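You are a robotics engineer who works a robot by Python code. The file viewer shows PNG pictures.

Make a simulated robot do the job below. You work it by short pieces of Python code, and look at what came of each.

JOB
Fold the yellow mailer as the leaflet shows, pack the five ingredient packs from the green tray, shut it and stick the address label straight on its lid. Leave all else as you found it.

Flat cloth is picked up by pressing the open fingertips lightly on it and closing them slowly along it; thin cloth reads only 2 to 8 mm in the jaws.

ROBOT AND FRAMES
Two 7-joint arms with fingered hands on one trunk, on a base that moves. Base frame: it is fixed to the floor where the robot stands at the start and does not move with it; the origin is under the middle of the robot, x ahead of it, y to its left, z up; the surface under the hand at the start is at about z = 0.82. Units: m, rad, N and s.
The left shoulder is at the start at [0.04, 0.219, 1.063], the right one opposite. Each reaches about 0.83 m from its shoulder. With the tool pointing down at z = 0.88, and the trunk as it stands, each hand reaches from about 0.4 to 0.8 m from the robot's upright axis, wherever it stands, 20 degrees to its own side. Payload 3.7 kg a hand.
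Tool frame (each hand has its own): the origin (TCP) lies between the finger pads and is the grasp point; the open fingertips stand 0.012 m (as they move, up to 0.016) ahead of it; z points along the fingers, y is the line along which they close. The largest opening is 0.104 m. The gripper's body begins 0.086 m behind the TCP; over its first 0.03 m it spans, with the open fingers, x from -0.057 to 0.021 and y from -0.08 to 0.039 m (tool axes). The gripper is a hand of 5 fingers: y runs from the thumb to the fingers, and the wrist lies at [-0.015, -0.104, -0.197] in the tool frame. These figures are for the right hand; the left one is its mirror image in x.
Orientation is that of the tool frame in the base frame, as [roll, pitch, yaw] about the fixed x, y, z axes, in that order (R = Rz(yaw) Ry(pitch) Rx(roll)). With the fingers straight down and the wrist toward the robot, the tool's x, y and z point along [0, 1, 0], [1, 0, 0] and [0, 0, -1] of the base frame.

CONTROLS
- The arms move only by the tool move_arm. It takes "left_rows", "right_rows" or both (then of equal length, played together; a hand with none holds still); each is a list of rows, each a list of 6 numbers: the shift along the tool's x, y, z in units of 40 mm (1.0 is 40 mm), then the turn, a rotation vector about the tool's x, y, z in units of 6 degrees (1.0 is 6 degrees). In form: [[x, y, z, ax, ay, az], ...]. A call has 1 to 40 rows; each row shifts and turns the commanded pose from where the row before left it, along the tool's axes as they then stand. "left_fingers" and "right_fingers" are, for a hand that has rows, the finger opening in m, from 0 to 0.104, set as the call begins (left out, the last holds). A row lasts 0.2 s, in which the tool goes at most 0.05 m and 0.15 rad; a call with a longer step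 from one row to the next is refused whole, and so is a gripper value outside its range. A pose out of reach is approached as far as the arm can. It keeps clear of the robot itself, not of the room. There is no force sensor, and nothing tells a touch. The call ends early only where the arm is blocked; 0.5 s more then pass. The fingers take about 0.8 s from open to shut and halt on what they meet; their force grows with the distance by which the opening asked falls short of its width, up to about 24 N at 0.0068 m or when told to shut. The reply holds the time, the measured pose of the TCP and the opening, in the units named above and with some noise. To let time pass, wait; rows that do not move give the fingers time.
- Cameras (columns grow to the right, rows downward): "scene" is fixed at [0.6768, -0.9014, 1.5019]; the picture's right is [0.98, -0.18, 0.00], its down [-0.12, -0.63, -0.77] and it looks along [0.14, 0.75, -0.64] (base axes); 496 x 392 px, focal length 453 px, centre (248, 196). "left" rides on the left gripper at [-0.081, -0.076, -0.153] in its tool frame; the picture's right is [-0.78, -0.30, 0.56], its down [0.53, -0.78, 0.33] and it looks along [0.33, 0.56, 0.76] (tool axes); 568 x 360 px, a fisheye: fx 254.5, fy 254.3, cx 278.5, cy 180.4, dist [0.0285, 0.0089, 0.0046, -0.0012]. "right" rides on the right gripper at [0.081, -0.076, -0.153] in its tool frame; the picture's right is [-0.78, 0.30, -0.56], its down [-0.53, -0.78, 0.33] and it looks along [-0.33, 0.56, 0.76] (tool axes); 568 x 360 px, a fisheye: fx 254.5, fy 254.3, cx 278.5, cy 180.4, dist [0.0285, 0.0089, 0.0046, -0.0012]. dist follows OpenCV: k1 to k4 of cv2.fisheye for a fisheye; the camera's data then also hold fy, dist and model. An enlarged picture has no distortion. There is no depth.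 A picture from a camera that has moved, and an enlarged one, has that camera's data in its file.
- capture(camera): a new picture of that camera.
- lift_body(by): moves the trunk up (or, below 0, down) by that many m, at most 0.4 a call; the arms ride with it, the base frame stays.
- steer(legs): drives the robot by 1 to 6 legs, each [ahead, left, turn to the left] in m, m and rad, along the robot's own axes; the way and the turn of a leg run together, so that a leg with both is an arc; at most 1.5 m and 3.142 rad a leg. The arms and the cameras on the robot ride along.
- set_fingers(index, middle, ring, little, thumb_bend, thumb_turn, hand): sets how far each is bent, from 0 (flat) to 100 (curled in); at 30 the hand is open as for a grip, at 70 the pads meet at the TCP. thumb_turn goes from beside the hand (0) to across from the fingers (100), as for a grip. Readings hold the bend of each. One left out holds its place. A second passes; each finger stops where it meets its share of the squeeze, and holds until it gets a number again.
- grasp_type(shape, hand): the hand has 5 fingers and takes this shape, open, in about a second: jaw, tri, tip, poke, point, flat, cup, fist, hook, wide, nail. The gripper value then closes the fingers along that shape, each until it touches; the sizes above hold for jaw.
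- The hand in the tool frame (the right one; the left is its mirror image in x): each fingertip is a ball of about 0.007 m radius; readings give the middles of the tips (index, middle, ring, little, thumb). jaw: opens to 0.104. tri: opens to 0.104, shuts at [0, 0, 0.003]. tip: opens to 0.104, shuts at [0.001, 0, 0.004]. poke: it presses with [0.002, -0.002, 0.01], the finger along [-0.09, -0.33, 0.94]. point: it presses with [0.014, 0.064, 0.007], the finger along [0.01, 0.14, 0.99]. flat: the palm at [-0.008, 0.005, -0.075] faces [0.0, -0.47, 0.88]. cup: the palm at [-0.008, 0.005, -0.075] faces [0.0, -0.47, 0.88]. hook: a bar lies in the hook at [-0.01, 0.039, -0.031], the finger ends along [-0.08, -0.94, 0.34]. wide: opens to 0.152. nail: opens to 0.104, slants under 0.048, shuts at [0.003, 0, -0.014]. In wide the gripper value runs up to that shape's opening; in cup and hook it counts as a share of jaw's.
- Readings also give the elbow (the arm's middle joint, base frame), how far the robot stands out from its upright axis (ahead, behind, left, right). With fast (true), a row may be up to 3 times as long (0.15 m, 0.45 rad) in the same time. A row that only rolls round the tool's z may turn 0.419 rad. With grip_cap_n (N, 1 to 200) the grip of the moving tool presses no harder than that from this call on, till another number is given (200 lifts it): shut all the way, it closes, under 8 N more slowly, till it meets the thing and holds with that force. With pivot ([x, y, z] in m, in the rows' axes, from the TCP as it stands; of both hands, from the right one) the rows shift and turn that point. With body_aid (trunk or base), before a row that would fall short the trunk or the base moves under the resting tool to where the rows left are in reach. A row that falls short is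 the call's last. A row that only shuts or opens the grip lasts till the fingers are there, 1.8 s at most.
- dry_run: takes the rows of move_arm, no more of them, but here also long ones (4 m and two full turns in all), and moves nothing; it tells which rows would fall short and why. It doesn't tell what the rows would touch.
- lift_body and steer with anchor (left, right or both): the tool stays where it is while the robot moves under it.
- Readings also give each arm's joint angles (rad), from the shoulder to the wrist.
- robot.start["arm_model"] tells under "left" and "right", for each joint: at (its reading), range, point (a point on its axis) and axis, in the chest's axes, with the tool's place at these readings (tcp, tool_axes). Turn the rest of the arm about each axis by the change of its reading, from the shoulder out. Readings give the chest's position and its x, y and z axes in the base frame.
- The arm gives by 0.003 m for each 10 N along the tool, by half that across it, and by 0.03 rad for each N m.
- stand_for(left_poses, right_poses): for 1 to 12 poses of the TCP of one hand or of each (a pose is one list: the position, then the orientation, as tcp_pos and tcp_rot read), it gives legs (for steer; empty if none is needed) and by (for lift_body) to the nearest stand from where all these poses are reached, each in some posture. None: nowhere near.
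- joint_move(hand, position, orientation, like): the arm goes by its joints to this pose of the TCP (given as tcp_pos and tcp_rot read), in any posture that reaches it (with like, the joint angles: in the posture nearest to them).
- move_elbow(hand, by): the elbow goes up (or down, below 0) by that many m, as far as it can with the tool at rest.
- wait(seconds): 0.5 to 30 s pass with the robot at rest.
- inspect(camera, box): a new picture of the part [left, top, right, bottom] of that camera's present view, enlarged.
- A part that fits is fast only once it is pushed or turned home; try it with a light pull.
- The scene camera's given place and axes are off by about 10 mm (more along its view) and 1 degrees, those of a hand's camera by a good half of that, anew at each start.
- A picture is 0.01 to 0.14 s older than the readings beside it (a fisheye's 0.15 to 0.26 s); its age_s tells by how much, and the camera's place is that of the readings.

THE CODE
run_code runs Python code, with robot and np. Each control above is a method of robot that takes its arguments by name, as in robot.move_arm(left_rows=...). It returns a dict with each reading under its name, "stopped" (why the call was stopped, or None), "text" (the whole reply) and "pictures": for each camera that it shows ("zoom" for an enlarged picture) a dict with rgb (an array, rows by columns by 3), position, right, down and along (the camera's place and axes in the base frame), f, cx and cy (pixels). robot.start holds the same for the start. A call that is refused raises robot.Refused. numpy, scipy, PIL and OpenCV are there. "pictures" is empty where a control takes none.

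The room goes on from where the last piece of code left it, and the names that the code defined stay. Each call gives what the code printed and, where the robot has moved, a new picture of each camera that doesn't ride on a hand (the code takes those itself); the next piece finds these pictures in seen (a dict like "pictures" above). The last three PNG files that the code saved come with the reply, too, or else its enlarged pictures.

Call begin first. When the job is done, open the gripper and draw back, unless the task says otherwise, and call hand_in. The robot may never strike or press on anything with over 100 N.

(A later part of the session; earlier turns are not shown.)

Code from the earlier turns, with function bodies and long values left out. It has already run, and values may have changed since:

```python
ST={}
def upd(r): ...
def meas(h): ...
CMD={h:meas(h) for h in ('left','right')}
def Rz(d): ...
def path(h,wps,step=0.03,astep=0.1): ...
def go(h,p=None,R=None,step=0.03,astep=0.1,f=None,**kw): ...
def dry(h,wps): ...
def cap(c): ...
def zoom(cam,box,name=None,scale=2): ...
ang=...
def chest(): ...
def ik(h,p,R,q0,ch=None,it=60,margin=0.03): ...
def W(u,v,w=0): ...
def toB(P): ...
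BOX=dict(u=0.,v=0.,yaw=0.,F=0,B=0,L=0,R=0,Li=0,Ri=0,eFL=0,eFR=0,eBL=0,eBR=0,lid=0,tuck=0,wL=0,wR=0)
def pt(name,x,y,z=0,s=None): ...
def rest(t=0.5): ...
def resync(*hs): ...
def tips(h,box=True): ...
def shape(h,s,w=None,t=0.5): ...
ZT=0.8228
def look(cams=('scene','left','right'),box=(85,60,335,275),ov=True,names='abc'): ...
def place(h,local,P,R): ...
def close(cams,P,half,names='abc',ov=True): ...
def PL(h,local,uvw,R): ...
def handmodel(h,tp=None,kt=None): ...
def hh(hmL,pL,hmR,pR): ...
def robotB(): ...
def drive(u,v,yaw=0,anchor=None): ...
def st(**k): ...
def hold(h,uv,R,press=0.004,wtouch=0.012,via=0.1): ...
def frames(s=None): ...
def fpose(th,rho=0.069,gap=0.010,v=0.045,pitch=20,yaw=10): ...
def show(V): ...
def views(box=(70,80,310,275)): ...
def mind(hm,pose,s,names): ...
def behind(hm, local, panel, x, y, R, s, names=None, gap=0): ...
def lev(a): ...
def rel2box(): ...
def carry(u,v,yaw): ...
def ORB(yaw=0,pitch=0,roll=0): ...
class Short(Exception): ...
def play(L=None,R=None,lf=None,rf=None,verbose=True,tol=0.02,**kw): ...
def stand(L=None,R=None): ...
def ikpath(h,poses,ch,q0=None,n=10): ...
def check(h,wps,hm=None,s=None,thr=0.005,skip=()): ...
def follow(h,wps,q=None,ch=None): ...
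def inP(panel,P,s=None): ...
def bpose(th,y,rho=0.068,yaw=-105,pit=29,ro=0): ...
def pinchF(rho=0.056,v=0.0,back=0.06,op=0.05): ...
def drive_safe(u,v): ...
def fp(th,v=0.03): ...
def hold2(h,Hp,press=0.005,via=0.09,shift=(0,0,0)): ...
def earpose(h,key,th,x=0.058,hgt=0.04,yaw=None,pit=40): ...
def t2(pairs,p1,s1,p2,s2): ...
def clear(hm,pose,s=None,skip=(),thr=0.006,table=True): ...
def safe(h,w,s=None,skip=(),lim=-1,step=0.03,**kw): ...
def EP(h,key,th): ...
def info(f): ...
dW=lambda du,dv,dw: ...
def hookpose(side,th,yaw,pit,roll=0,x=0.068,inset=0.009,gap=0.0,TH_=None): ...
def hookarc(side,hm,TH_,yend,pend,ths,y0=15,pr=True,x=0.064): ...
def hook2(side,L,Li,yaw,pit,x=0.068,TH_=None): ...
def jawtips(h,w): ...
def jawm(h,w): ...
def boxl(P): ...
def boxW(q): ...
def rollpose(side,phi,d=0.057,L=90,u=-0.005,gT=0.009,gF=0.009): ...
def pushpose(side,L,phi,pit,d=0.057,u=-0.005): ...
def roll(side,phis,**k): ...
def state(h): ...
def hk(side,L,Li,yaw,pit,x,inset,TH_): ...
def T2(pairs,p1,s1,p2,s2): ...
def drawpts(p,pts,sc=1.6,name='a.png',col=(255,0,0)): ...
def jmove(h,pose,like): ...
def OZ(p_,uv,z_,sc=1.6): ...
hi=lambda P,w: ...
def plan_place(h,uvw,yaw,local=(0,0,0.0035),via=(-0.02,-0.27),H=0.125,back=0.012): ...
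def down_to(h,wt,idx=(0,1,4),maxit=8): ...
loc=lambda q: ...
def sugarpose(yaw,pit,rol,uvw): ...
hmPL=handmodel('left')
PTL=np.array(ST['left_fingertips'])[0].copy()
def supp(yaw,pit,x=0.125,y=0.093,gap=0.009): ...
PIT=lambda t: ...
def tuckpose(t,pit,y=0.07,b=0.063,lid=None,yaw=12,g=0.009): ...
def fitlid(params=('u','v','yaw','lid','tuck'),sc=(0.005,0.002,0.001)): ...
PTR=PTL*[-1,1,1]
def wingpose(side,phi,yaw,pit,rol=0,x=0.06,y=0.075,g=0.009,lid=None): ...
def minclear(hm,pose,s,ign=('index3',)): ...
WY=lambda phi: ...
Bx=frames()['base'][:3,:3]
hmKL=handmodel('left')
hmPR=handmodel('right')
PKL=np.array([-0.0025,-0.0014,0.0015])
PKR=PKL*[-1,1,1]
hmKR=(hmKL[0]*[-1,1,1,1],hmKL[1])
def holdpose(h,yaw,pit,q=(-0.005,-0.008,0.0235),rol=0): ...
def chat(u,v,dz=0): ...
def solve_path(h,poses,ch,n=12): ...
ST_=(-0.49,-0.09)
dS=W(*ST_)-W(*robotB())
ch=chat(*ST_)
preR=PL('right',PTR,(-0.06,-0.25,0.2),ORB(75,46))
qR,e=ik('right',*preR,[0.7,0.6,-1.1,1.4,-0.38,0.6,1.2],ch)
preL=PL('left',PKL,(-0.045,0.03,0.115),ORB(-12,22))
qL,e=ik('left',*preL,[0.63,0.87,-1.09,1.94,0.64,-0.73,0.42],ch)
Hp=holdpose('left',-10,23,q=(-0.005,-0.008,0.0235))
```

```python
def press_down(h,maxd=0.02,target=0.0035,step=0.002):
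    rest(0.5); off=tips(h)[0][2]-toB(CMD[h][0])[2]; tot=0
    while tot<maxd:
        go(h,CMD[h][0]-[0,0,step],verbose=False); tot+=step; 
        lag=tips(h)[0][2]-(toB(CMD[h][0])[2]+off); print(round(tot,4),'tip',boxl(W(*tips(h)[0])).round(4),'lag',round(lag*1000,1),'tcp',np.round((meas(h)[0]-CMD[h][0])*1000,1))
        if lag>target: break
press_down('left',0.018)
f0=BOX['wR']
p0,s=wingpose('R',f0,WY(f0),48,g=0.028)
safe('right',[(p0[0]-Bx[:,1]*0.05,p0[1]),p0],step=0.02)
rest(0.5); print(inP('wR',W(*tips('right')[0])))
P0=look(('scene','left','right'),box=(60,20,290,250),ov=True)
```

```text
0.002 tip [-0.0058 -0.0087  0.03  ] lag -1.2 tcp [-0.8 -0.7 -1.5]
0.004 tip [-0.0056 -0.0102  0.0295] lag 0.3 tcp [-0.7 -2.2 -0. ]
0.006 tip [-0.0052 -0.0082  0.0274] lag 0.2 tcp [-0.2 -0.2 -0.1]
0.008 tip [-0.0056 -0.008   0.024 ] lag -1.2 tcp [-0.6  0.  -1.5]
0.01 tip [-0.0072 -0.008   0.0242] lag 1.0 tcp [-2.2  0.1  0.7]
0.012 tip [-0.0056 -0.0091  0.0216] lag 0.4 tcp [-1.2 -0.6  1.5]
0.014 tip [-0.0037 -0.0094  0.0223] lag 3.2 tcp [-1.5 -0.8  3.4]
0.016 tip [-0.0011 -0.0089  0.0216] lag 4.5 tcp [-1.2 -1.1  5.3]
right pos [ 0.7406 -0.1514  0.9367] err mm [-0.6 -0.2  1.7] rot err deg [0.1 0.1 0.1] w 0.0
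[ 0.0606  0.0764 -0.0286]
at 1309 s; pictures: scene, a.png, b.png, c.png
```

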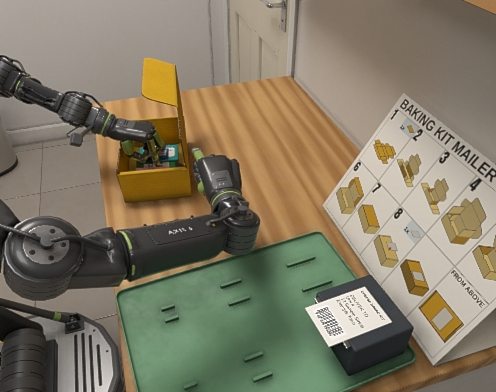

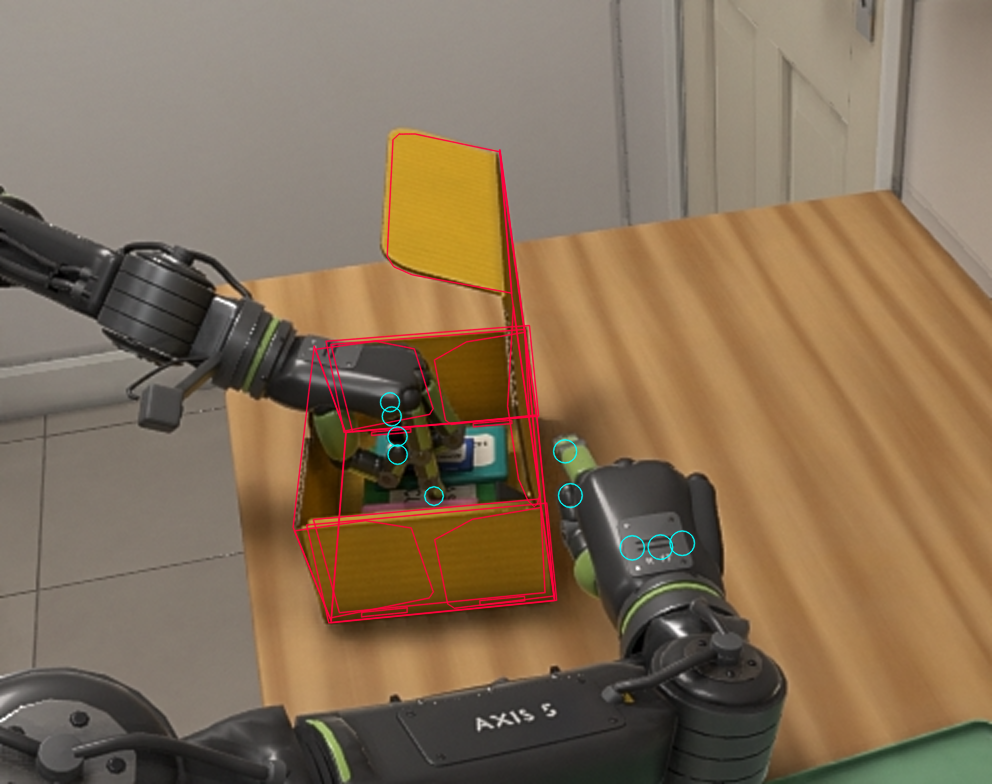

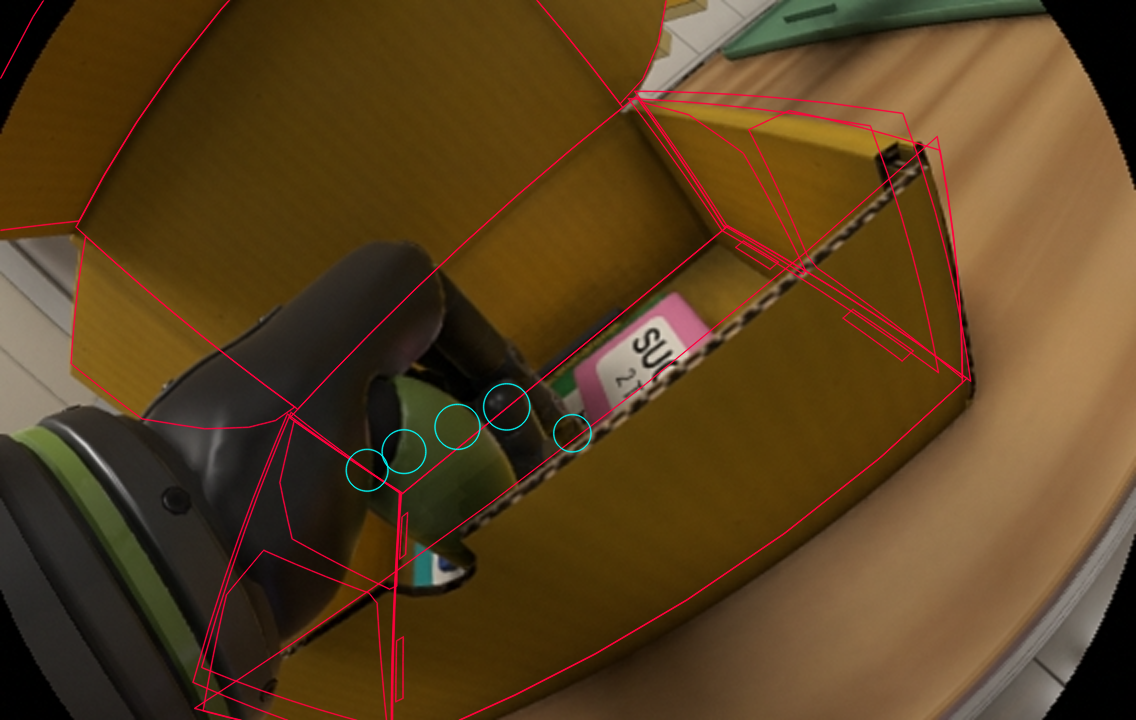

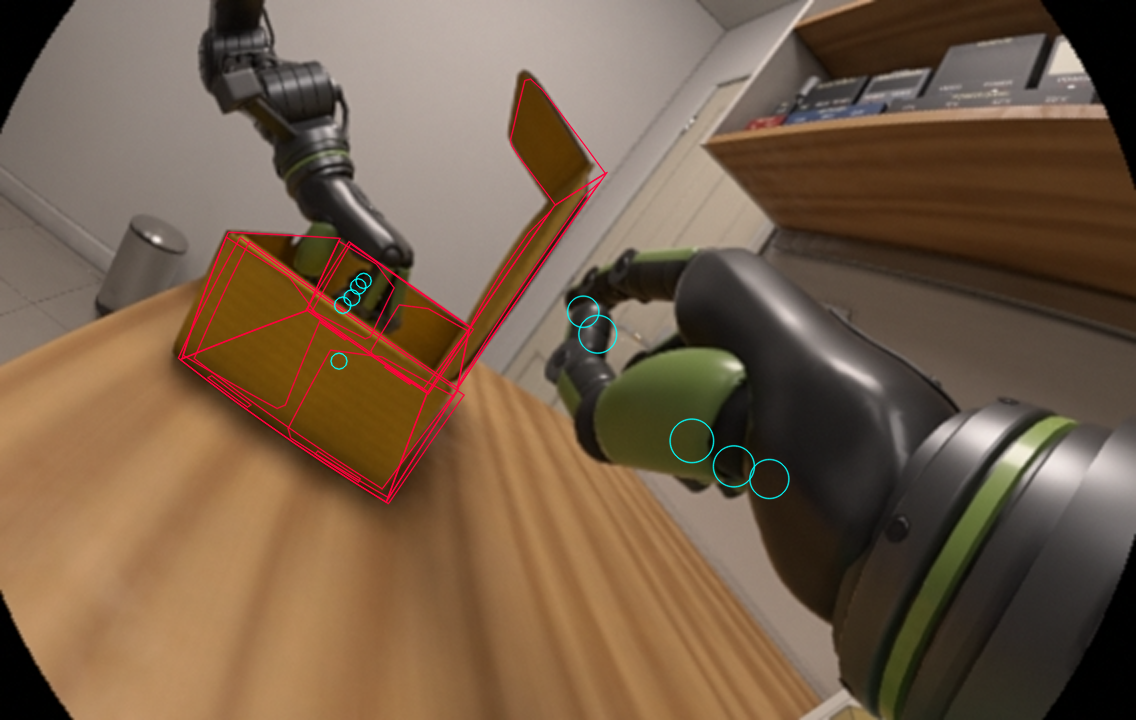

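```python
w=[wingpose('R',f,WY(f),48)[0] for f in (7,15,25,35,45,52)]
print(dry('right',w)[:60])
play(R=path('right',w,step=0.005,astep=0.05))
rest(0.5); BOX.update(wR=45,lid=6)
fitlid(('wR','lid','u','v','yaw'),sc=(0.01,0.005,0.002,0.001))
print(inP('wR',W(*tips('right')[0])))
P0=look(('scene','left','right'),box=(60,20,290,250),ov=True)
```

```text
every row is in reach
right fingertips at the last pose, as 
right pos [ 0.6673 -0.1322  0.9341] err mm [-0.3  0.3  0.9] rot err deg [0.1 0.1 0. ] w 0.0
{'wR': 41.9, 'lid': 7.6, 'u': -0.0178, 'v': 0.0335, 'yaw': -9.4} inliers<1.5mm 0.35 of 582
[ 0.0524  0.0827 -0.0095]
at 1314 s; pictures: scene, a.png, b.png, c.png
```

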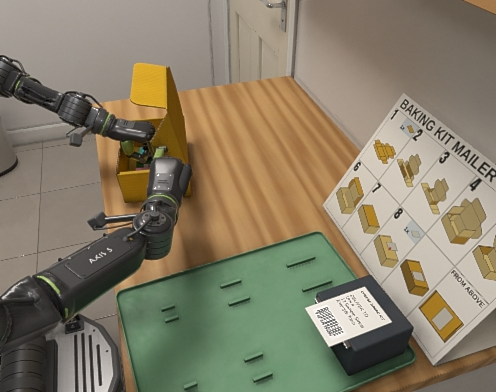

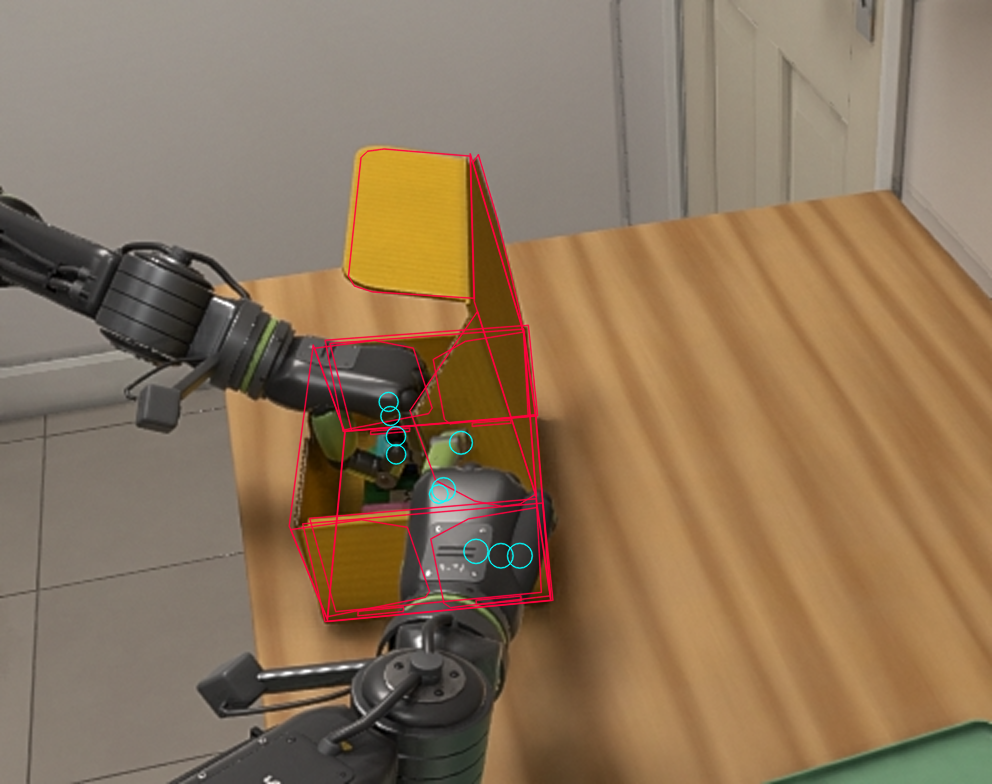

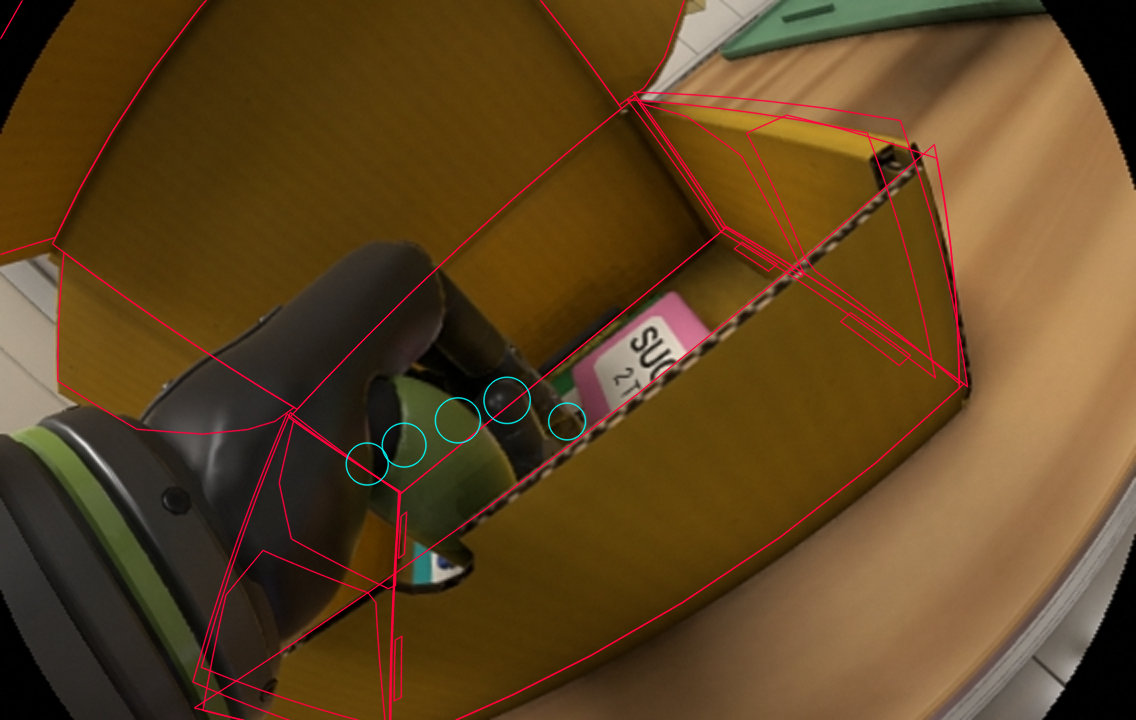

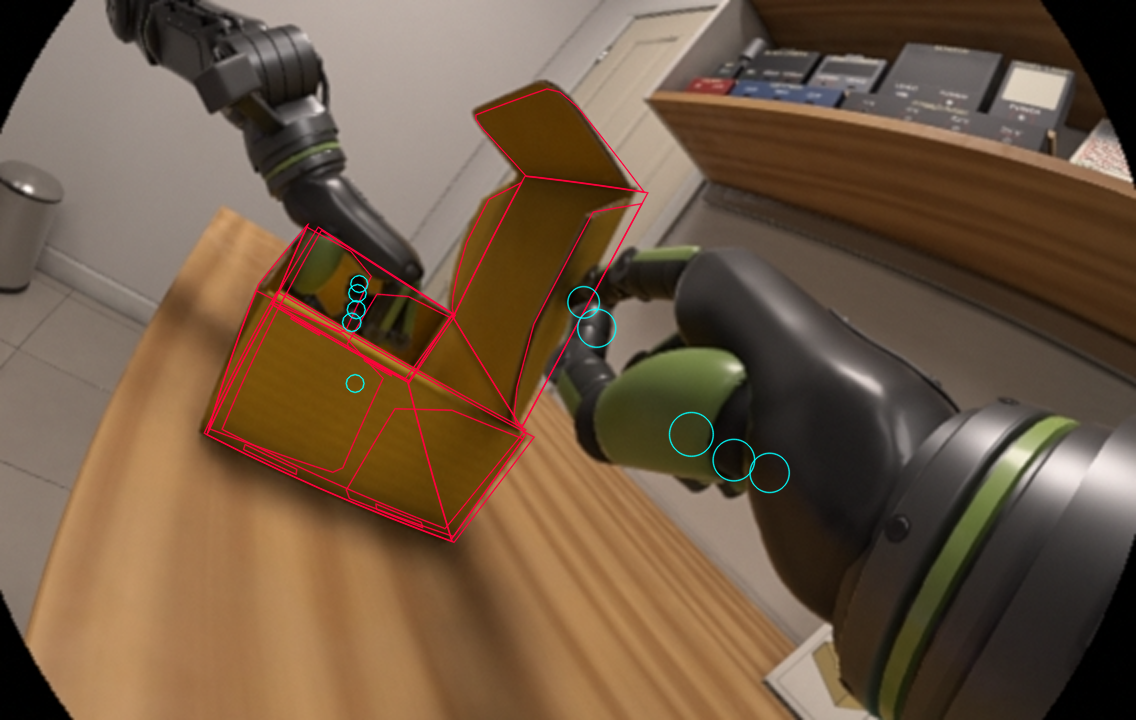

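```python
BOX.update(u=-0.0168,v=0.0326,yaw=-9.1)
w=[wingpose('R',f,WY(f),48,lid=l)[0] for f,l in ((58,4),(70,4),(82,3),(95,2),(105,1),(112,1))]
print(dry('right',w)[:30], hh(hmKL,CMD['left'],hmPR,w[-1]))
play(R=path('right',w,step=0.005,astep=0.05))
rest(0.5); BOX.update(wR=112,lid=1)
fitlid(('wR','lid'),sc=(0.01,0.005,0.002,0.001))
print(inP('wR',W(*tips('right')[0])))
P0=look(('scene','right'),box=(60,20,290,250),ov=True,names='ab')
w=[wingpose('R',f,WY(f),48,lid=1)[0] for f in (100,85,72,65)]
play(R=path('right',w,step=0.005,astep=0.05)); rest(0.8)
BOX.update(wR=84,lid=1)
fitlid(('wR','lid'),sc=(0.01,0.005,0.002,0.001))
P0=look(('right',),ov=True,names='c')
```

```text
every row is in reach
right fi (82, 'palm', 'index3')
right pos [ 0.6325 -0.071   0.9311] err mm [-0.  -0.  -0.4] rot err deg [ 0.2 -0.   0.2] w 0.096
{'wR': 103.9, 'lid': 0.9} inliers<1.5mm 0.33 of 591
[ 0.0605  0.0752 -0.0017]
right pos [ 0.6516 -0.1224  0.9317] err mm [-0.9 -1.1 -0.2] rot err deg [ 0.1 -0.   0. ] w 0.096
{'wR': 85.4, 'lid': -0.9} inliers<1.5mm 0.33 of 562
at 1322 s; pictures: scene, a.png, b.png, c.png
```

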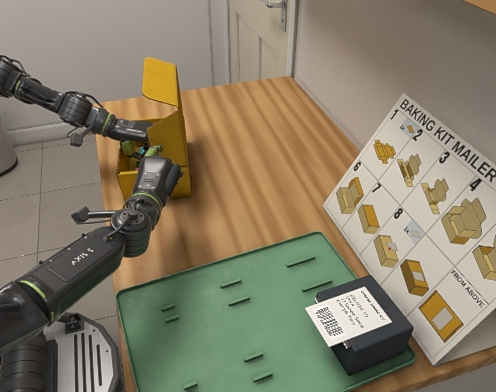

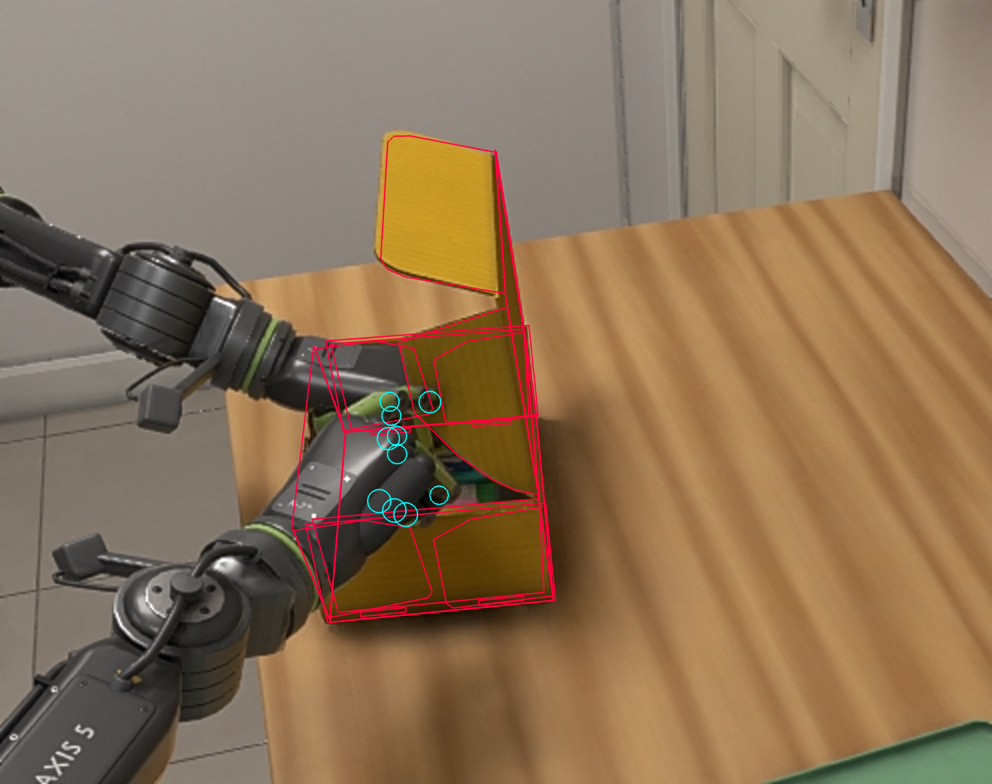

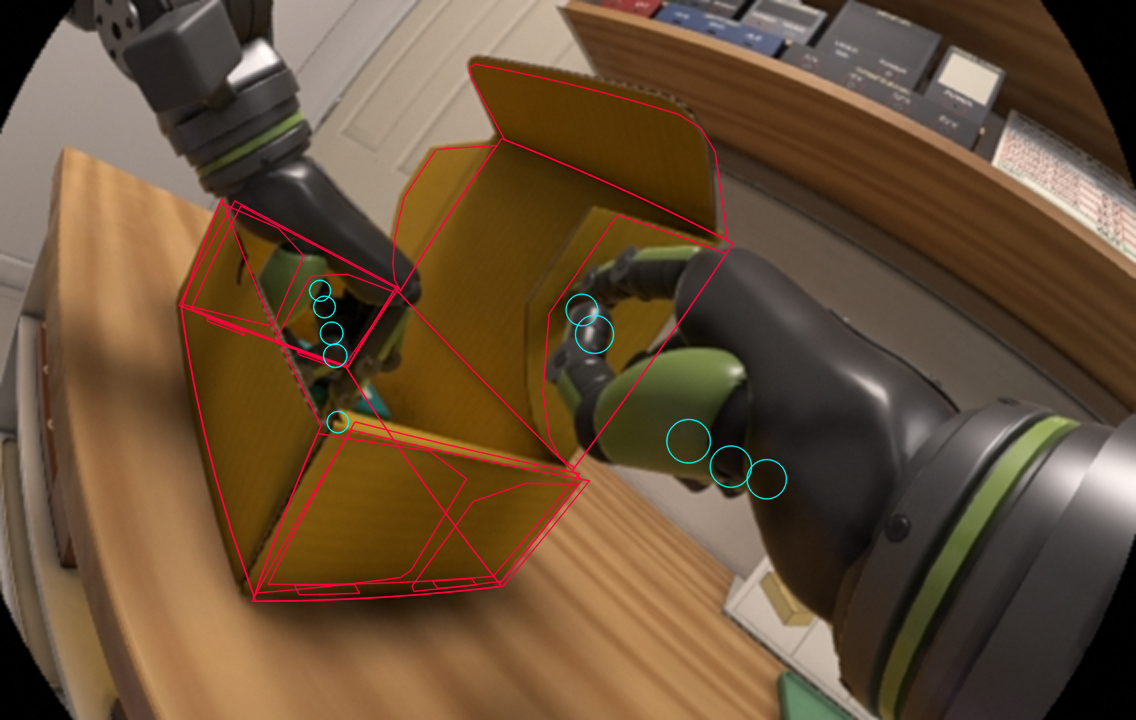

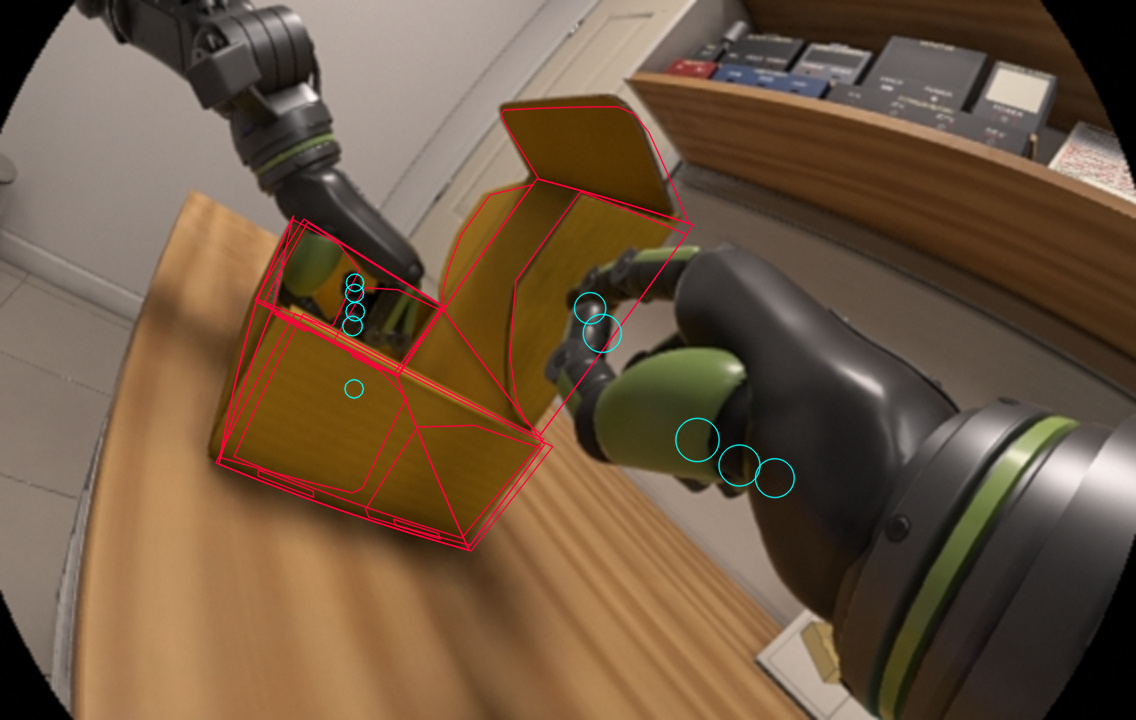

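```python
BOX.update(lid=0.5)
Z=close(('left','scene','right'),pt('wR',0.035,0.06),0.09)
```

```text
at 1322 s; pictures: a.png, b.png, c.png
```

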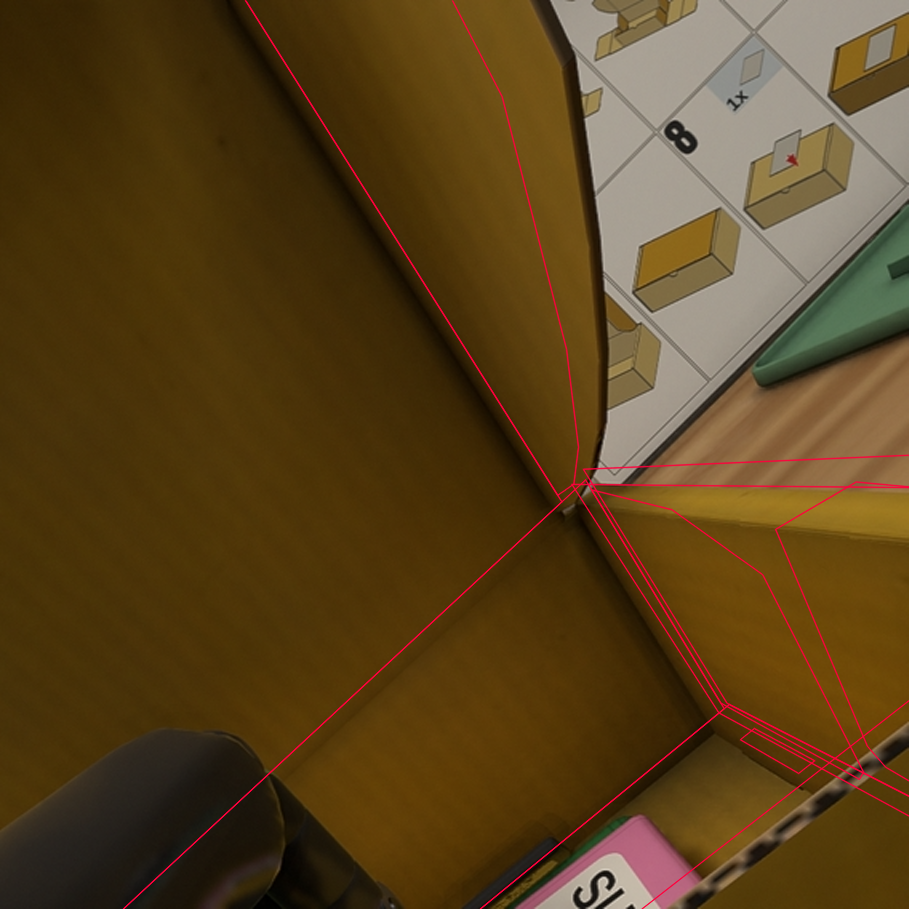

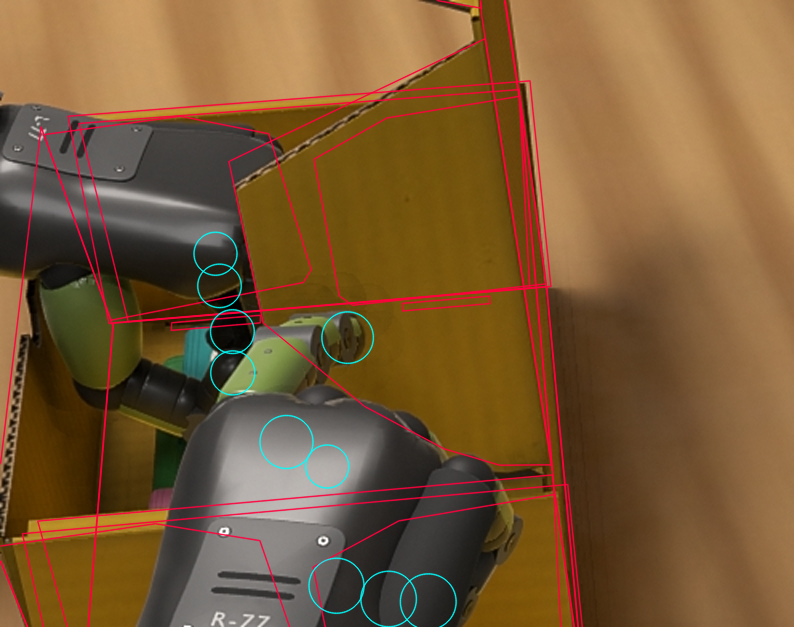

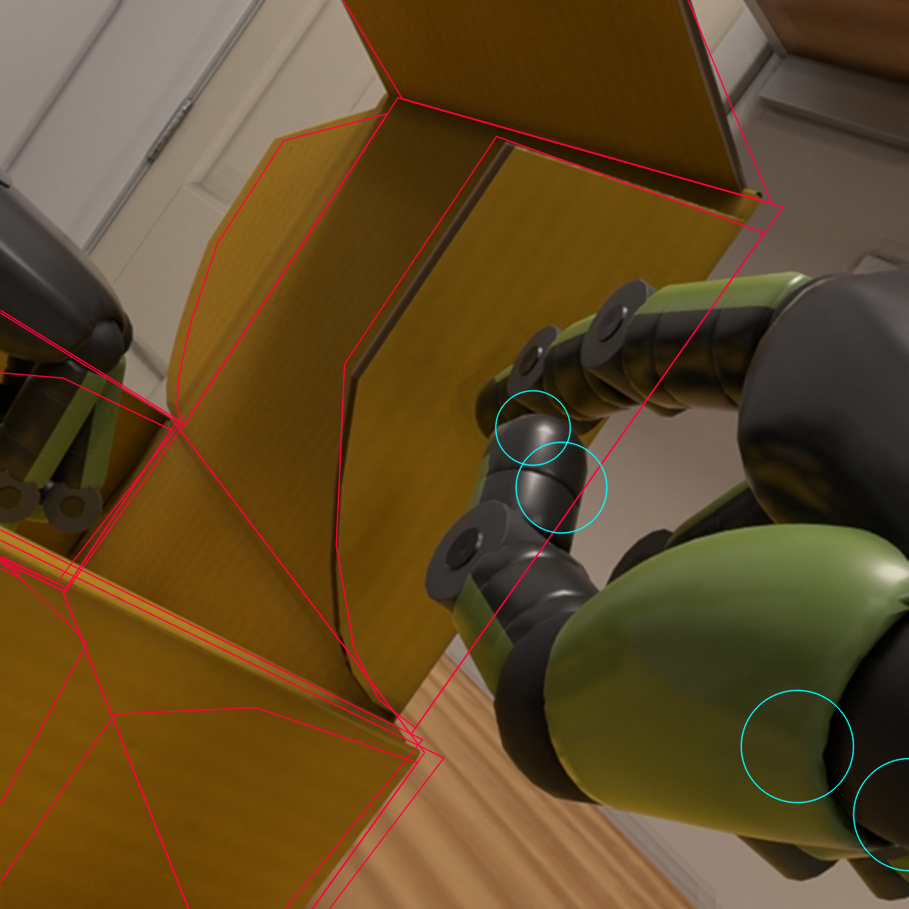

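```python
def push_wing(side,top,frm=65,back=68):
    h='right' if side=='R' else 'left'; hm=hmPR if side=='R' else hmPL
    fs=list(np.linspace(frm,top,6)); w=[wingpose(side,f,WY(f),48,lid=0.5)[0] for f in fs]
    print(dry(h,w)[:22], clear(hm,*wingpose(side,top,WY(top),48,lid=0.5),thr=0.008))
    play(**{side:path(h,w,step=0.005,astep=0.05)}); rest(1.0)
    print('tip',inP('lid',W(*tips(h)[0])))
    w=[wingpose(side,f,WY(f),48,lid=0.5)[0] for f in np.linspace(top,back,5)[1:]]
    play(**{side:path(h,w,step=0.006,astep=0.05)},verbose=False); rest(0.8)
print(hh(hmKL,CMD['left'],hmPR,wingpose('R',123,WY(123),48)[0]),minclear(hmKL,CMD['left'],st(wR=125),('index3',)))
push_wing('R',123)
BOX['wR']=85
Z=close(('left','scene'),pt('wR',0.035,0.06),0.09)
```

```text
(74, 'palm', 'index3') ('palm-F', 6.7)
every row is in reach
 {'index3-wR': 0.7}
right pos [ 0.634  -0.0586  0.9327] err mm [-1.5  0.9  0.5] rot err deg [0.3 0.1 0.3] w 0.096
tip [ 0.0767 -0.0844  0.057 ]
at 1331 s; pictures: scene, a.png, b.png
```

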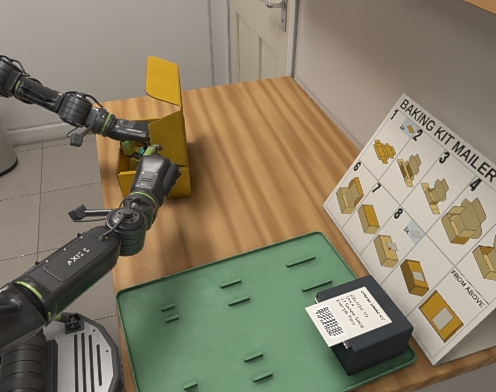

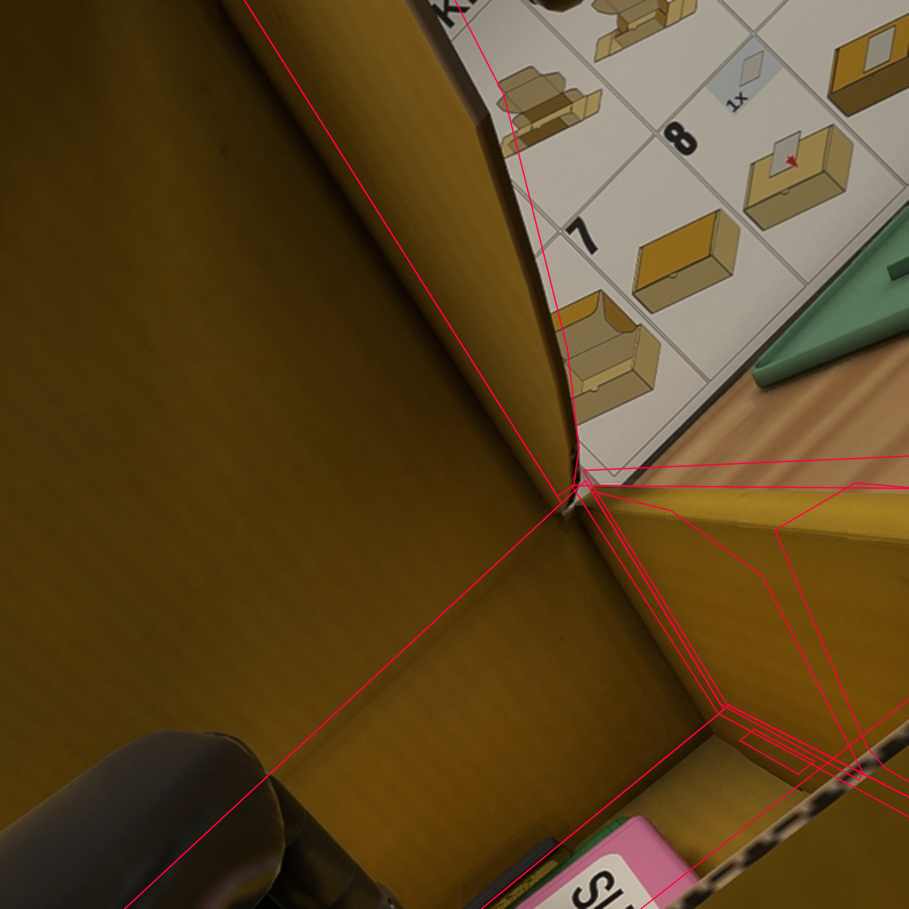

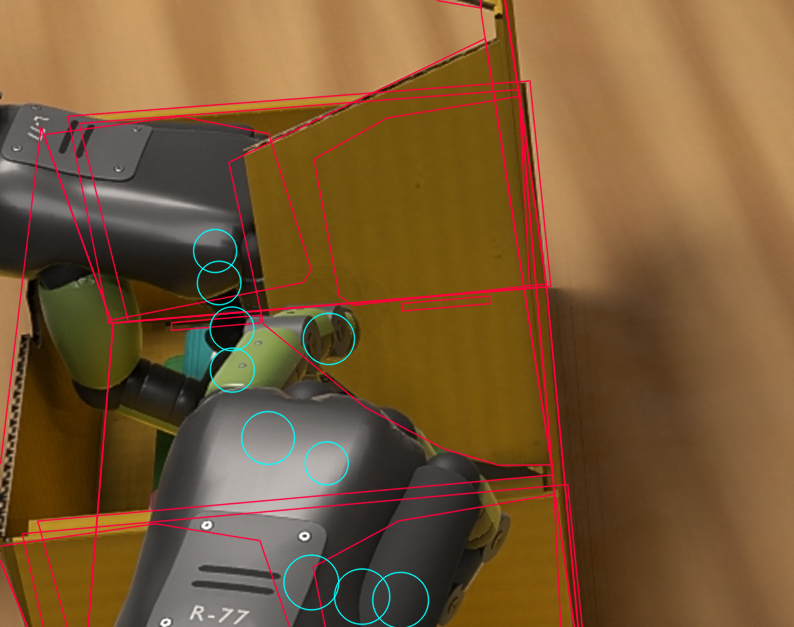

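```python
BOX.update(wR=86.5,lid=-1.2)
def chat2(u,v,yaw=0,dz=0):
    c,C=chest(); x,y,hd=ST['robot x, y, heading']; Rr=Rz(ang+yaw-np.degrees(hd)); P=W(u,v); o=np.array([x,y,0.]); P0_=np.array([P[0],P[1],0.])
    return (Rr@(c-o)+P0_+[0,0,dz],Rr@C)
print({k:v for k,v in ST.items() if 'stand' in k or 'ahead' in k})
for y0,pit in ((98,48),(88,40)):
    WYL=lambda phi: np.interp(phi,[0,30,60,90,120],[y0,y0-10,min(75,y0-20),62,52])
    q0=wingpose('L',1,WYL(0),pit,g=0.025)[0]
    posesL=[(q0[0]+Bx[:,1]*0.02,q0[1]),q0]+[wingpose('L',f,WYL(f),pit)[0] for f in (0,30,60,90,123)]
    print(y0,pit,clear(hmPL,*wingpose('L',0,WYL(0),pit)))
    for uv in [(-0.48,0.22,0,-0.05),(-0.48,0.22,-10,-0.05),(-0.48,0.27,-15,-0.05),(-0.48,0.22,-10,0)]:
        ch=chat2(*uv); b=solve_path('left',posesL,ch,8); l=solve_path('right',[holdpose('right',10,22)],ch,6)
        print(uv,b[:1],l[:1])
```

```text
{'stands out': [0.503, 0.297, 0.498, 0.526]}
98 48 {'index2-wL': 1.7, 'index3-wL': 0.0}
(-0.48, 0.22, 0, -0.05) [] [(np.float64(0.3), array([ 1.24,  1.  , -1.93,  2.22, -0.1 , -1.19,  1.79]), array([ 1.24,  1.  , -1.93,  2.22, -0.1 , -1.19,  1.79]))]
(-0.48, 0.22, -10, -0.05) [] [(np.float64(0.04), array([-0.01, -0.36,  0.04,  2.09,  0.01, -1.08, -0.43]), array([-0.01, -0.36,  0.04,  2.09,  0.01, -1.08, -0.43]))]
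(-0.48, 0.27, -15, -0.05) [] [(np.float64(0.5), array([ 0.45,  0.69, -0.84,  2.02,  0.11, -0.96,  0.83]), array([ 0.45,  0.69, -0.84,  2.02,  0.11, -0.96,  0.83]))]
(-0.48, 0.22, -10, 0) [] [(np.float64(0.32), array([-0.06, -0.08, -0.12,  1.98,  0.02, -0.9 , -0.12]), array([-0.06, -0.08, -0.12,  1.98,  0.02, -0.9 , -0.12]))]
88 40 {'index2-wL': -0.3, 'index3-wL': 0.0}
(-0.48, 0.22, 0, -0.05) [] [(np.float64(0.3), array([-0.05,  0.4 , -0.26,  2.22, -0.04, -1.09,  0.49]), array([-0.05,  0.4 , -0.26,  2.22, -0.04, -1.09,  0.49]))]
(-0.48, 0.22, -10, -0.05) [(np.float64(0.51), array([ 1.17,  0.48, -1.08,  0.63, -0.66,  1.41,  1.48]), array([ 1.52,  0.82, -2.04,  2.  , -0.76, -0.4 ,  2.18]))] [(np.float64(0.42), array([ 1.19,  0.81, -1.81,  2.09, -0.03, -1.11,  1.65]), array([ 1.19,  0.81, -1.81,  2.09, -0.03, -1.11,  1.65]))]
(-0.48, 0.27, -15, -0.05) [(np.float64(0.5), array([ 1.18,  0.6 , -1.26,  0.82, -0.48,  1.21,  1.49]), array([ 1.39,  0.81, -1.88,  2.02, -0.48, -0.47,  1.87]))] [(np.float64(0.5), array([ 0.19,  0.38, -0.43,  2.02,  0.15, -1.01,  0.34]), array([ 0.19,  0.38, -0.43,  2.02,  0.15, -1.01,  0.34]))]
(-0.48, 0.22, -10, 0) [(np.float64(0.32), array([ 1.17,  0.36, -1.24,  0.35, -0.52,  1.49,  1.3 ]), array([ 1.02,  0.84, -1.57,  1.91, -0.58, -0.23,  1.72]))] [(np.float64(0.54), array([ 0.11,  0.41, -0.55,  1.98, -0.09, -0.92,  0.59]), array([ 0.11,  0.41, -0.55,  1.98, -0.09, -0.92,  0.59]))]
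at 1331 s; pictures: none, as the robot has not moved
```

```python
pR,RR=CMD['right']; pL,RL=CMD['left']
go('left',pL+[0,0,0.012],step=0.004,verbose=False); resync('left')
safe('left',[(preL[0]+dW(0,0,0.0),preL[1])],step=0.02)
safe('right',[(pR-Bx[:,1]*0.03,RR),preR])
p=cap('scene'); x,y,hd=ST['robot x, y, heading']
pts=[np.array([x+0.297*np.cos(a),y+0.297*np.sin(a),z]) for a in np.radians(np.arange(-90,91,6)) for z in (0.1,0.25)]
drawpts(p,pts,sc=2)
drive_safe(-0.70,-0.09)
```

```text
left pos [0.6136 0.0623 0.9389] err mm [-0.1 -1.5 -0.8] rot err deg [0.2 0.2 0. ] w 0.0001
right pos [ 0.6295 -0.2652  0.9794] err mm [ 0.2 -1.   0.4] rot err deg [ 0.1 -0.3  0.2] w 0.0961
drive None [-0.7017 -0.0914] -0.42252238986358037
at 1340 s; pictures: scene, a.png
```

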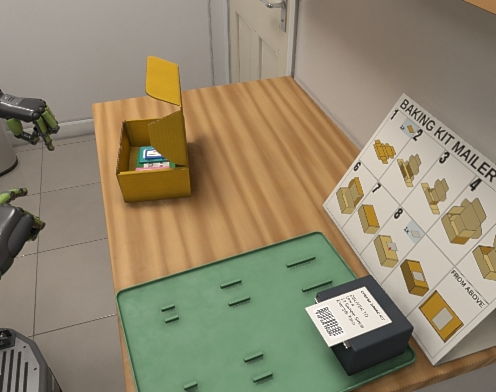

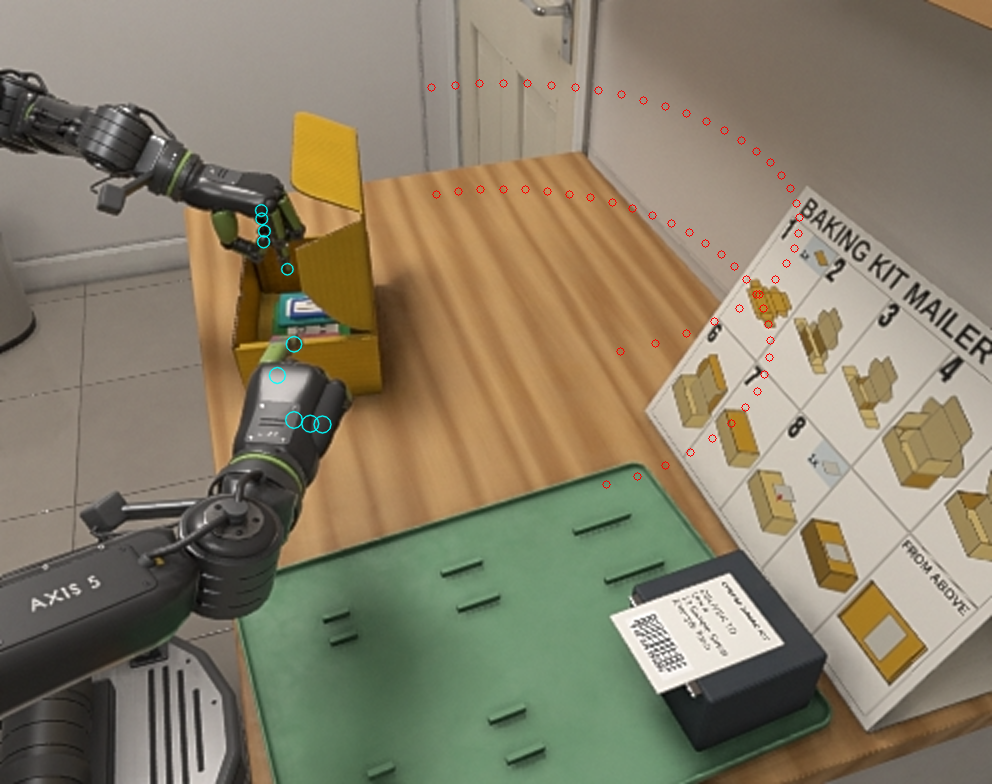

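```python
pts=[(-0.4901+0.297*np.cos(a),-0.0955+0.297*np.sin(a),z-ZT) for a in np.radians(np.arange(-90,91,6)) for z in (0.0,0.25)]
drawpts(p,pts,sc=2)
z=zoom('scene',(0,280,140,392),'b.png')
```

```text
at 1340 s; pictures: a.png, b.png
```

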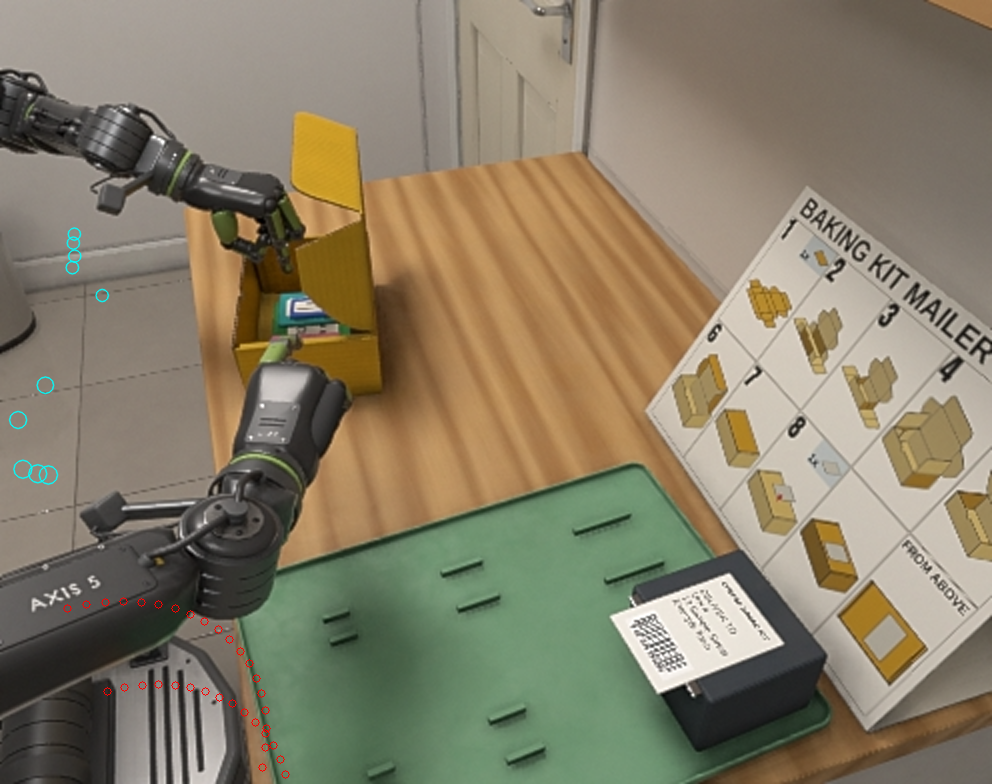

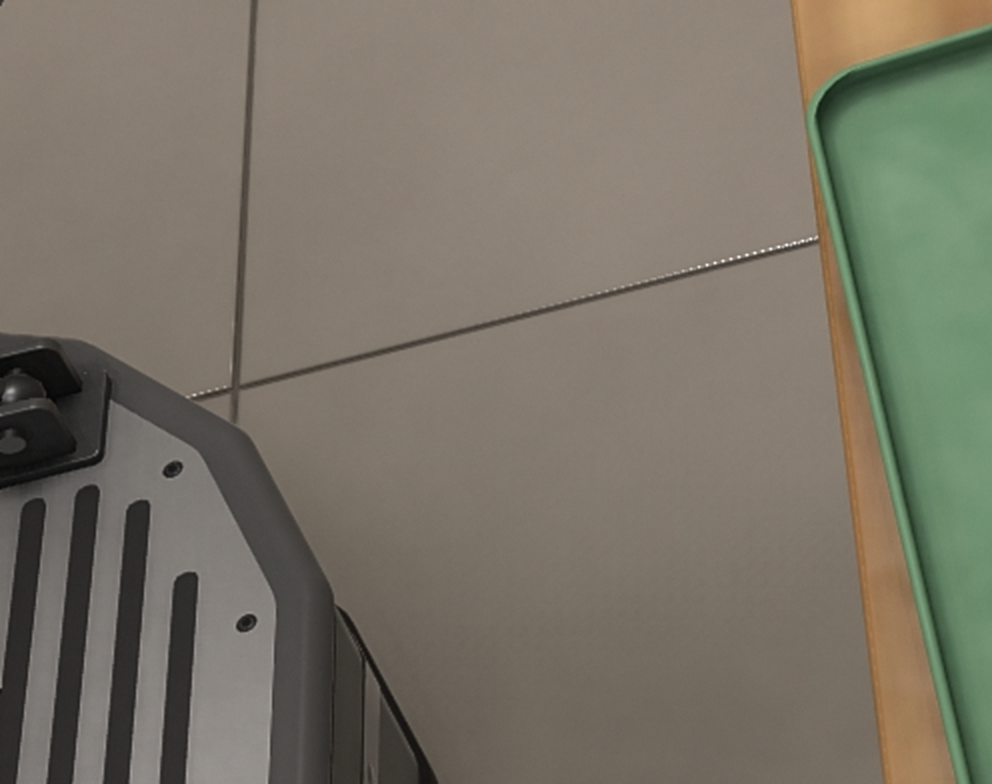

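```python
def drive_safe(u,v,yaw=0):
    d=W(u,v)-W(*robotB())
    for h in CMD:
        out={}
        for k in np.linspace(0,1,12): out.update(clear(handmodel(h),(CMD[h][0]+d*k,CMD[h][1]),thr=0.015))
        if out: print('drive would come near',h,out); raise Short()
    return drive(u,v,yaw)
drive_safe(-0.72,0.23,0)
drive(-0.72,0.23,-11)
shape('left','point'); shape('right','poke')
upd(robot.lift_body(by=-0.05)); rest(0.5); resync()
ST_=(-0.48,0.235); dS=W(*ST_)-W(*robotB()); ch=chat(*ST_)
preL=place('left',PTL,boxW((-0.03,0.27,0.19)),ORB(-68,42)); preR=place('right',PKR,boxW((-0.027,-0.008,0.112)),ORB(12,22))
qL,eL=ik('left',*preL,[0.7,0.9,-1.0,1.4,-0.38,0.8,1.3],ch); qR,eR=ik('right',*preR,[0.46,0.85,-0.88,2.29,0.16,-1.05,0.88],ch)
print(qL.round(2),eL,qR.round(2),eR, clear(hmKR,preR,thr=0.03),clear(hmPL,preL,thr=0.03))
print(toB(preR[0]-dS),toB(preL[0]-dS),toB(CMD['right'][0]),toB(CMD['left'][0]))
print(hh(hmPL,(preL[0]-dS,preL[1]),hmKR,CMD['right']),hh(hmPL,CMD['left'],hmKR,(preR[0]-dS,preR[1])))
```

```text
drive None [-0.7193  0.2315] -0.25063505132433406
drive None [-0.7197  0.2298] -11.136833158809974
[ 0.71  1.31 -0.97  1.82 -0.34  0.67  1.51] 6.672748058814335e-05 [ 0.59  0.75 -0.84  2.3   0.21 -1.29  0.9 ] 5.854140003899047e-05 {} {}
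[-0.2836  0.0215  0.1139] [-0.2395  0.3474  0.1493] [-0.3373 -0.0513  0.1067] [-0.2564  0.2671  0.0662]
(351, 'index3', 'middle1') (130, 'cam', 'cam')
at 1353 s; pictures: scene
```

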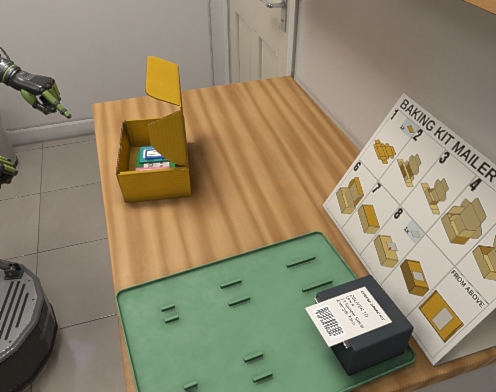

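```python
jmove('left',(preL[0]-dS,preL[1]),qL)
jmove('right',(preR[0]-dS,preR[1]),qR)
drive_safe(*ST_,-11)
rest(0.5); resync()
print(boxl(W(*tips('left')[0])),boxl(W(*tips('right')[0])))
s_=dict(BOX); fitlid(('u','v','yaw','lid','wL'),sc=(0.004,0.002,0.001))
P0=look(('scene','left','right'),box=(60,20,290,250),ov=True)
```

```text
None [0.721, 1.318, -0.991, 1.831, -0.319, 0.66, 1.506]
None [0.574, 0.742, -0.82, 2.313, 0.216, -1.295, 0.883]
drive None [-0.4749  0.2299] -11.194128938323058
[-0.0247  0.273   0.185 ] [-0.0222 -0.0057  0.1112]
{'u': -0.0175, 'v': 0.0319, 'yaw': -9.3, 'lid': -3.6, 'wL': 12.5} inliers<1.5mm 0.40 of 613
at 1366 s; pictures: scene, a.png, b.png, c.png
```

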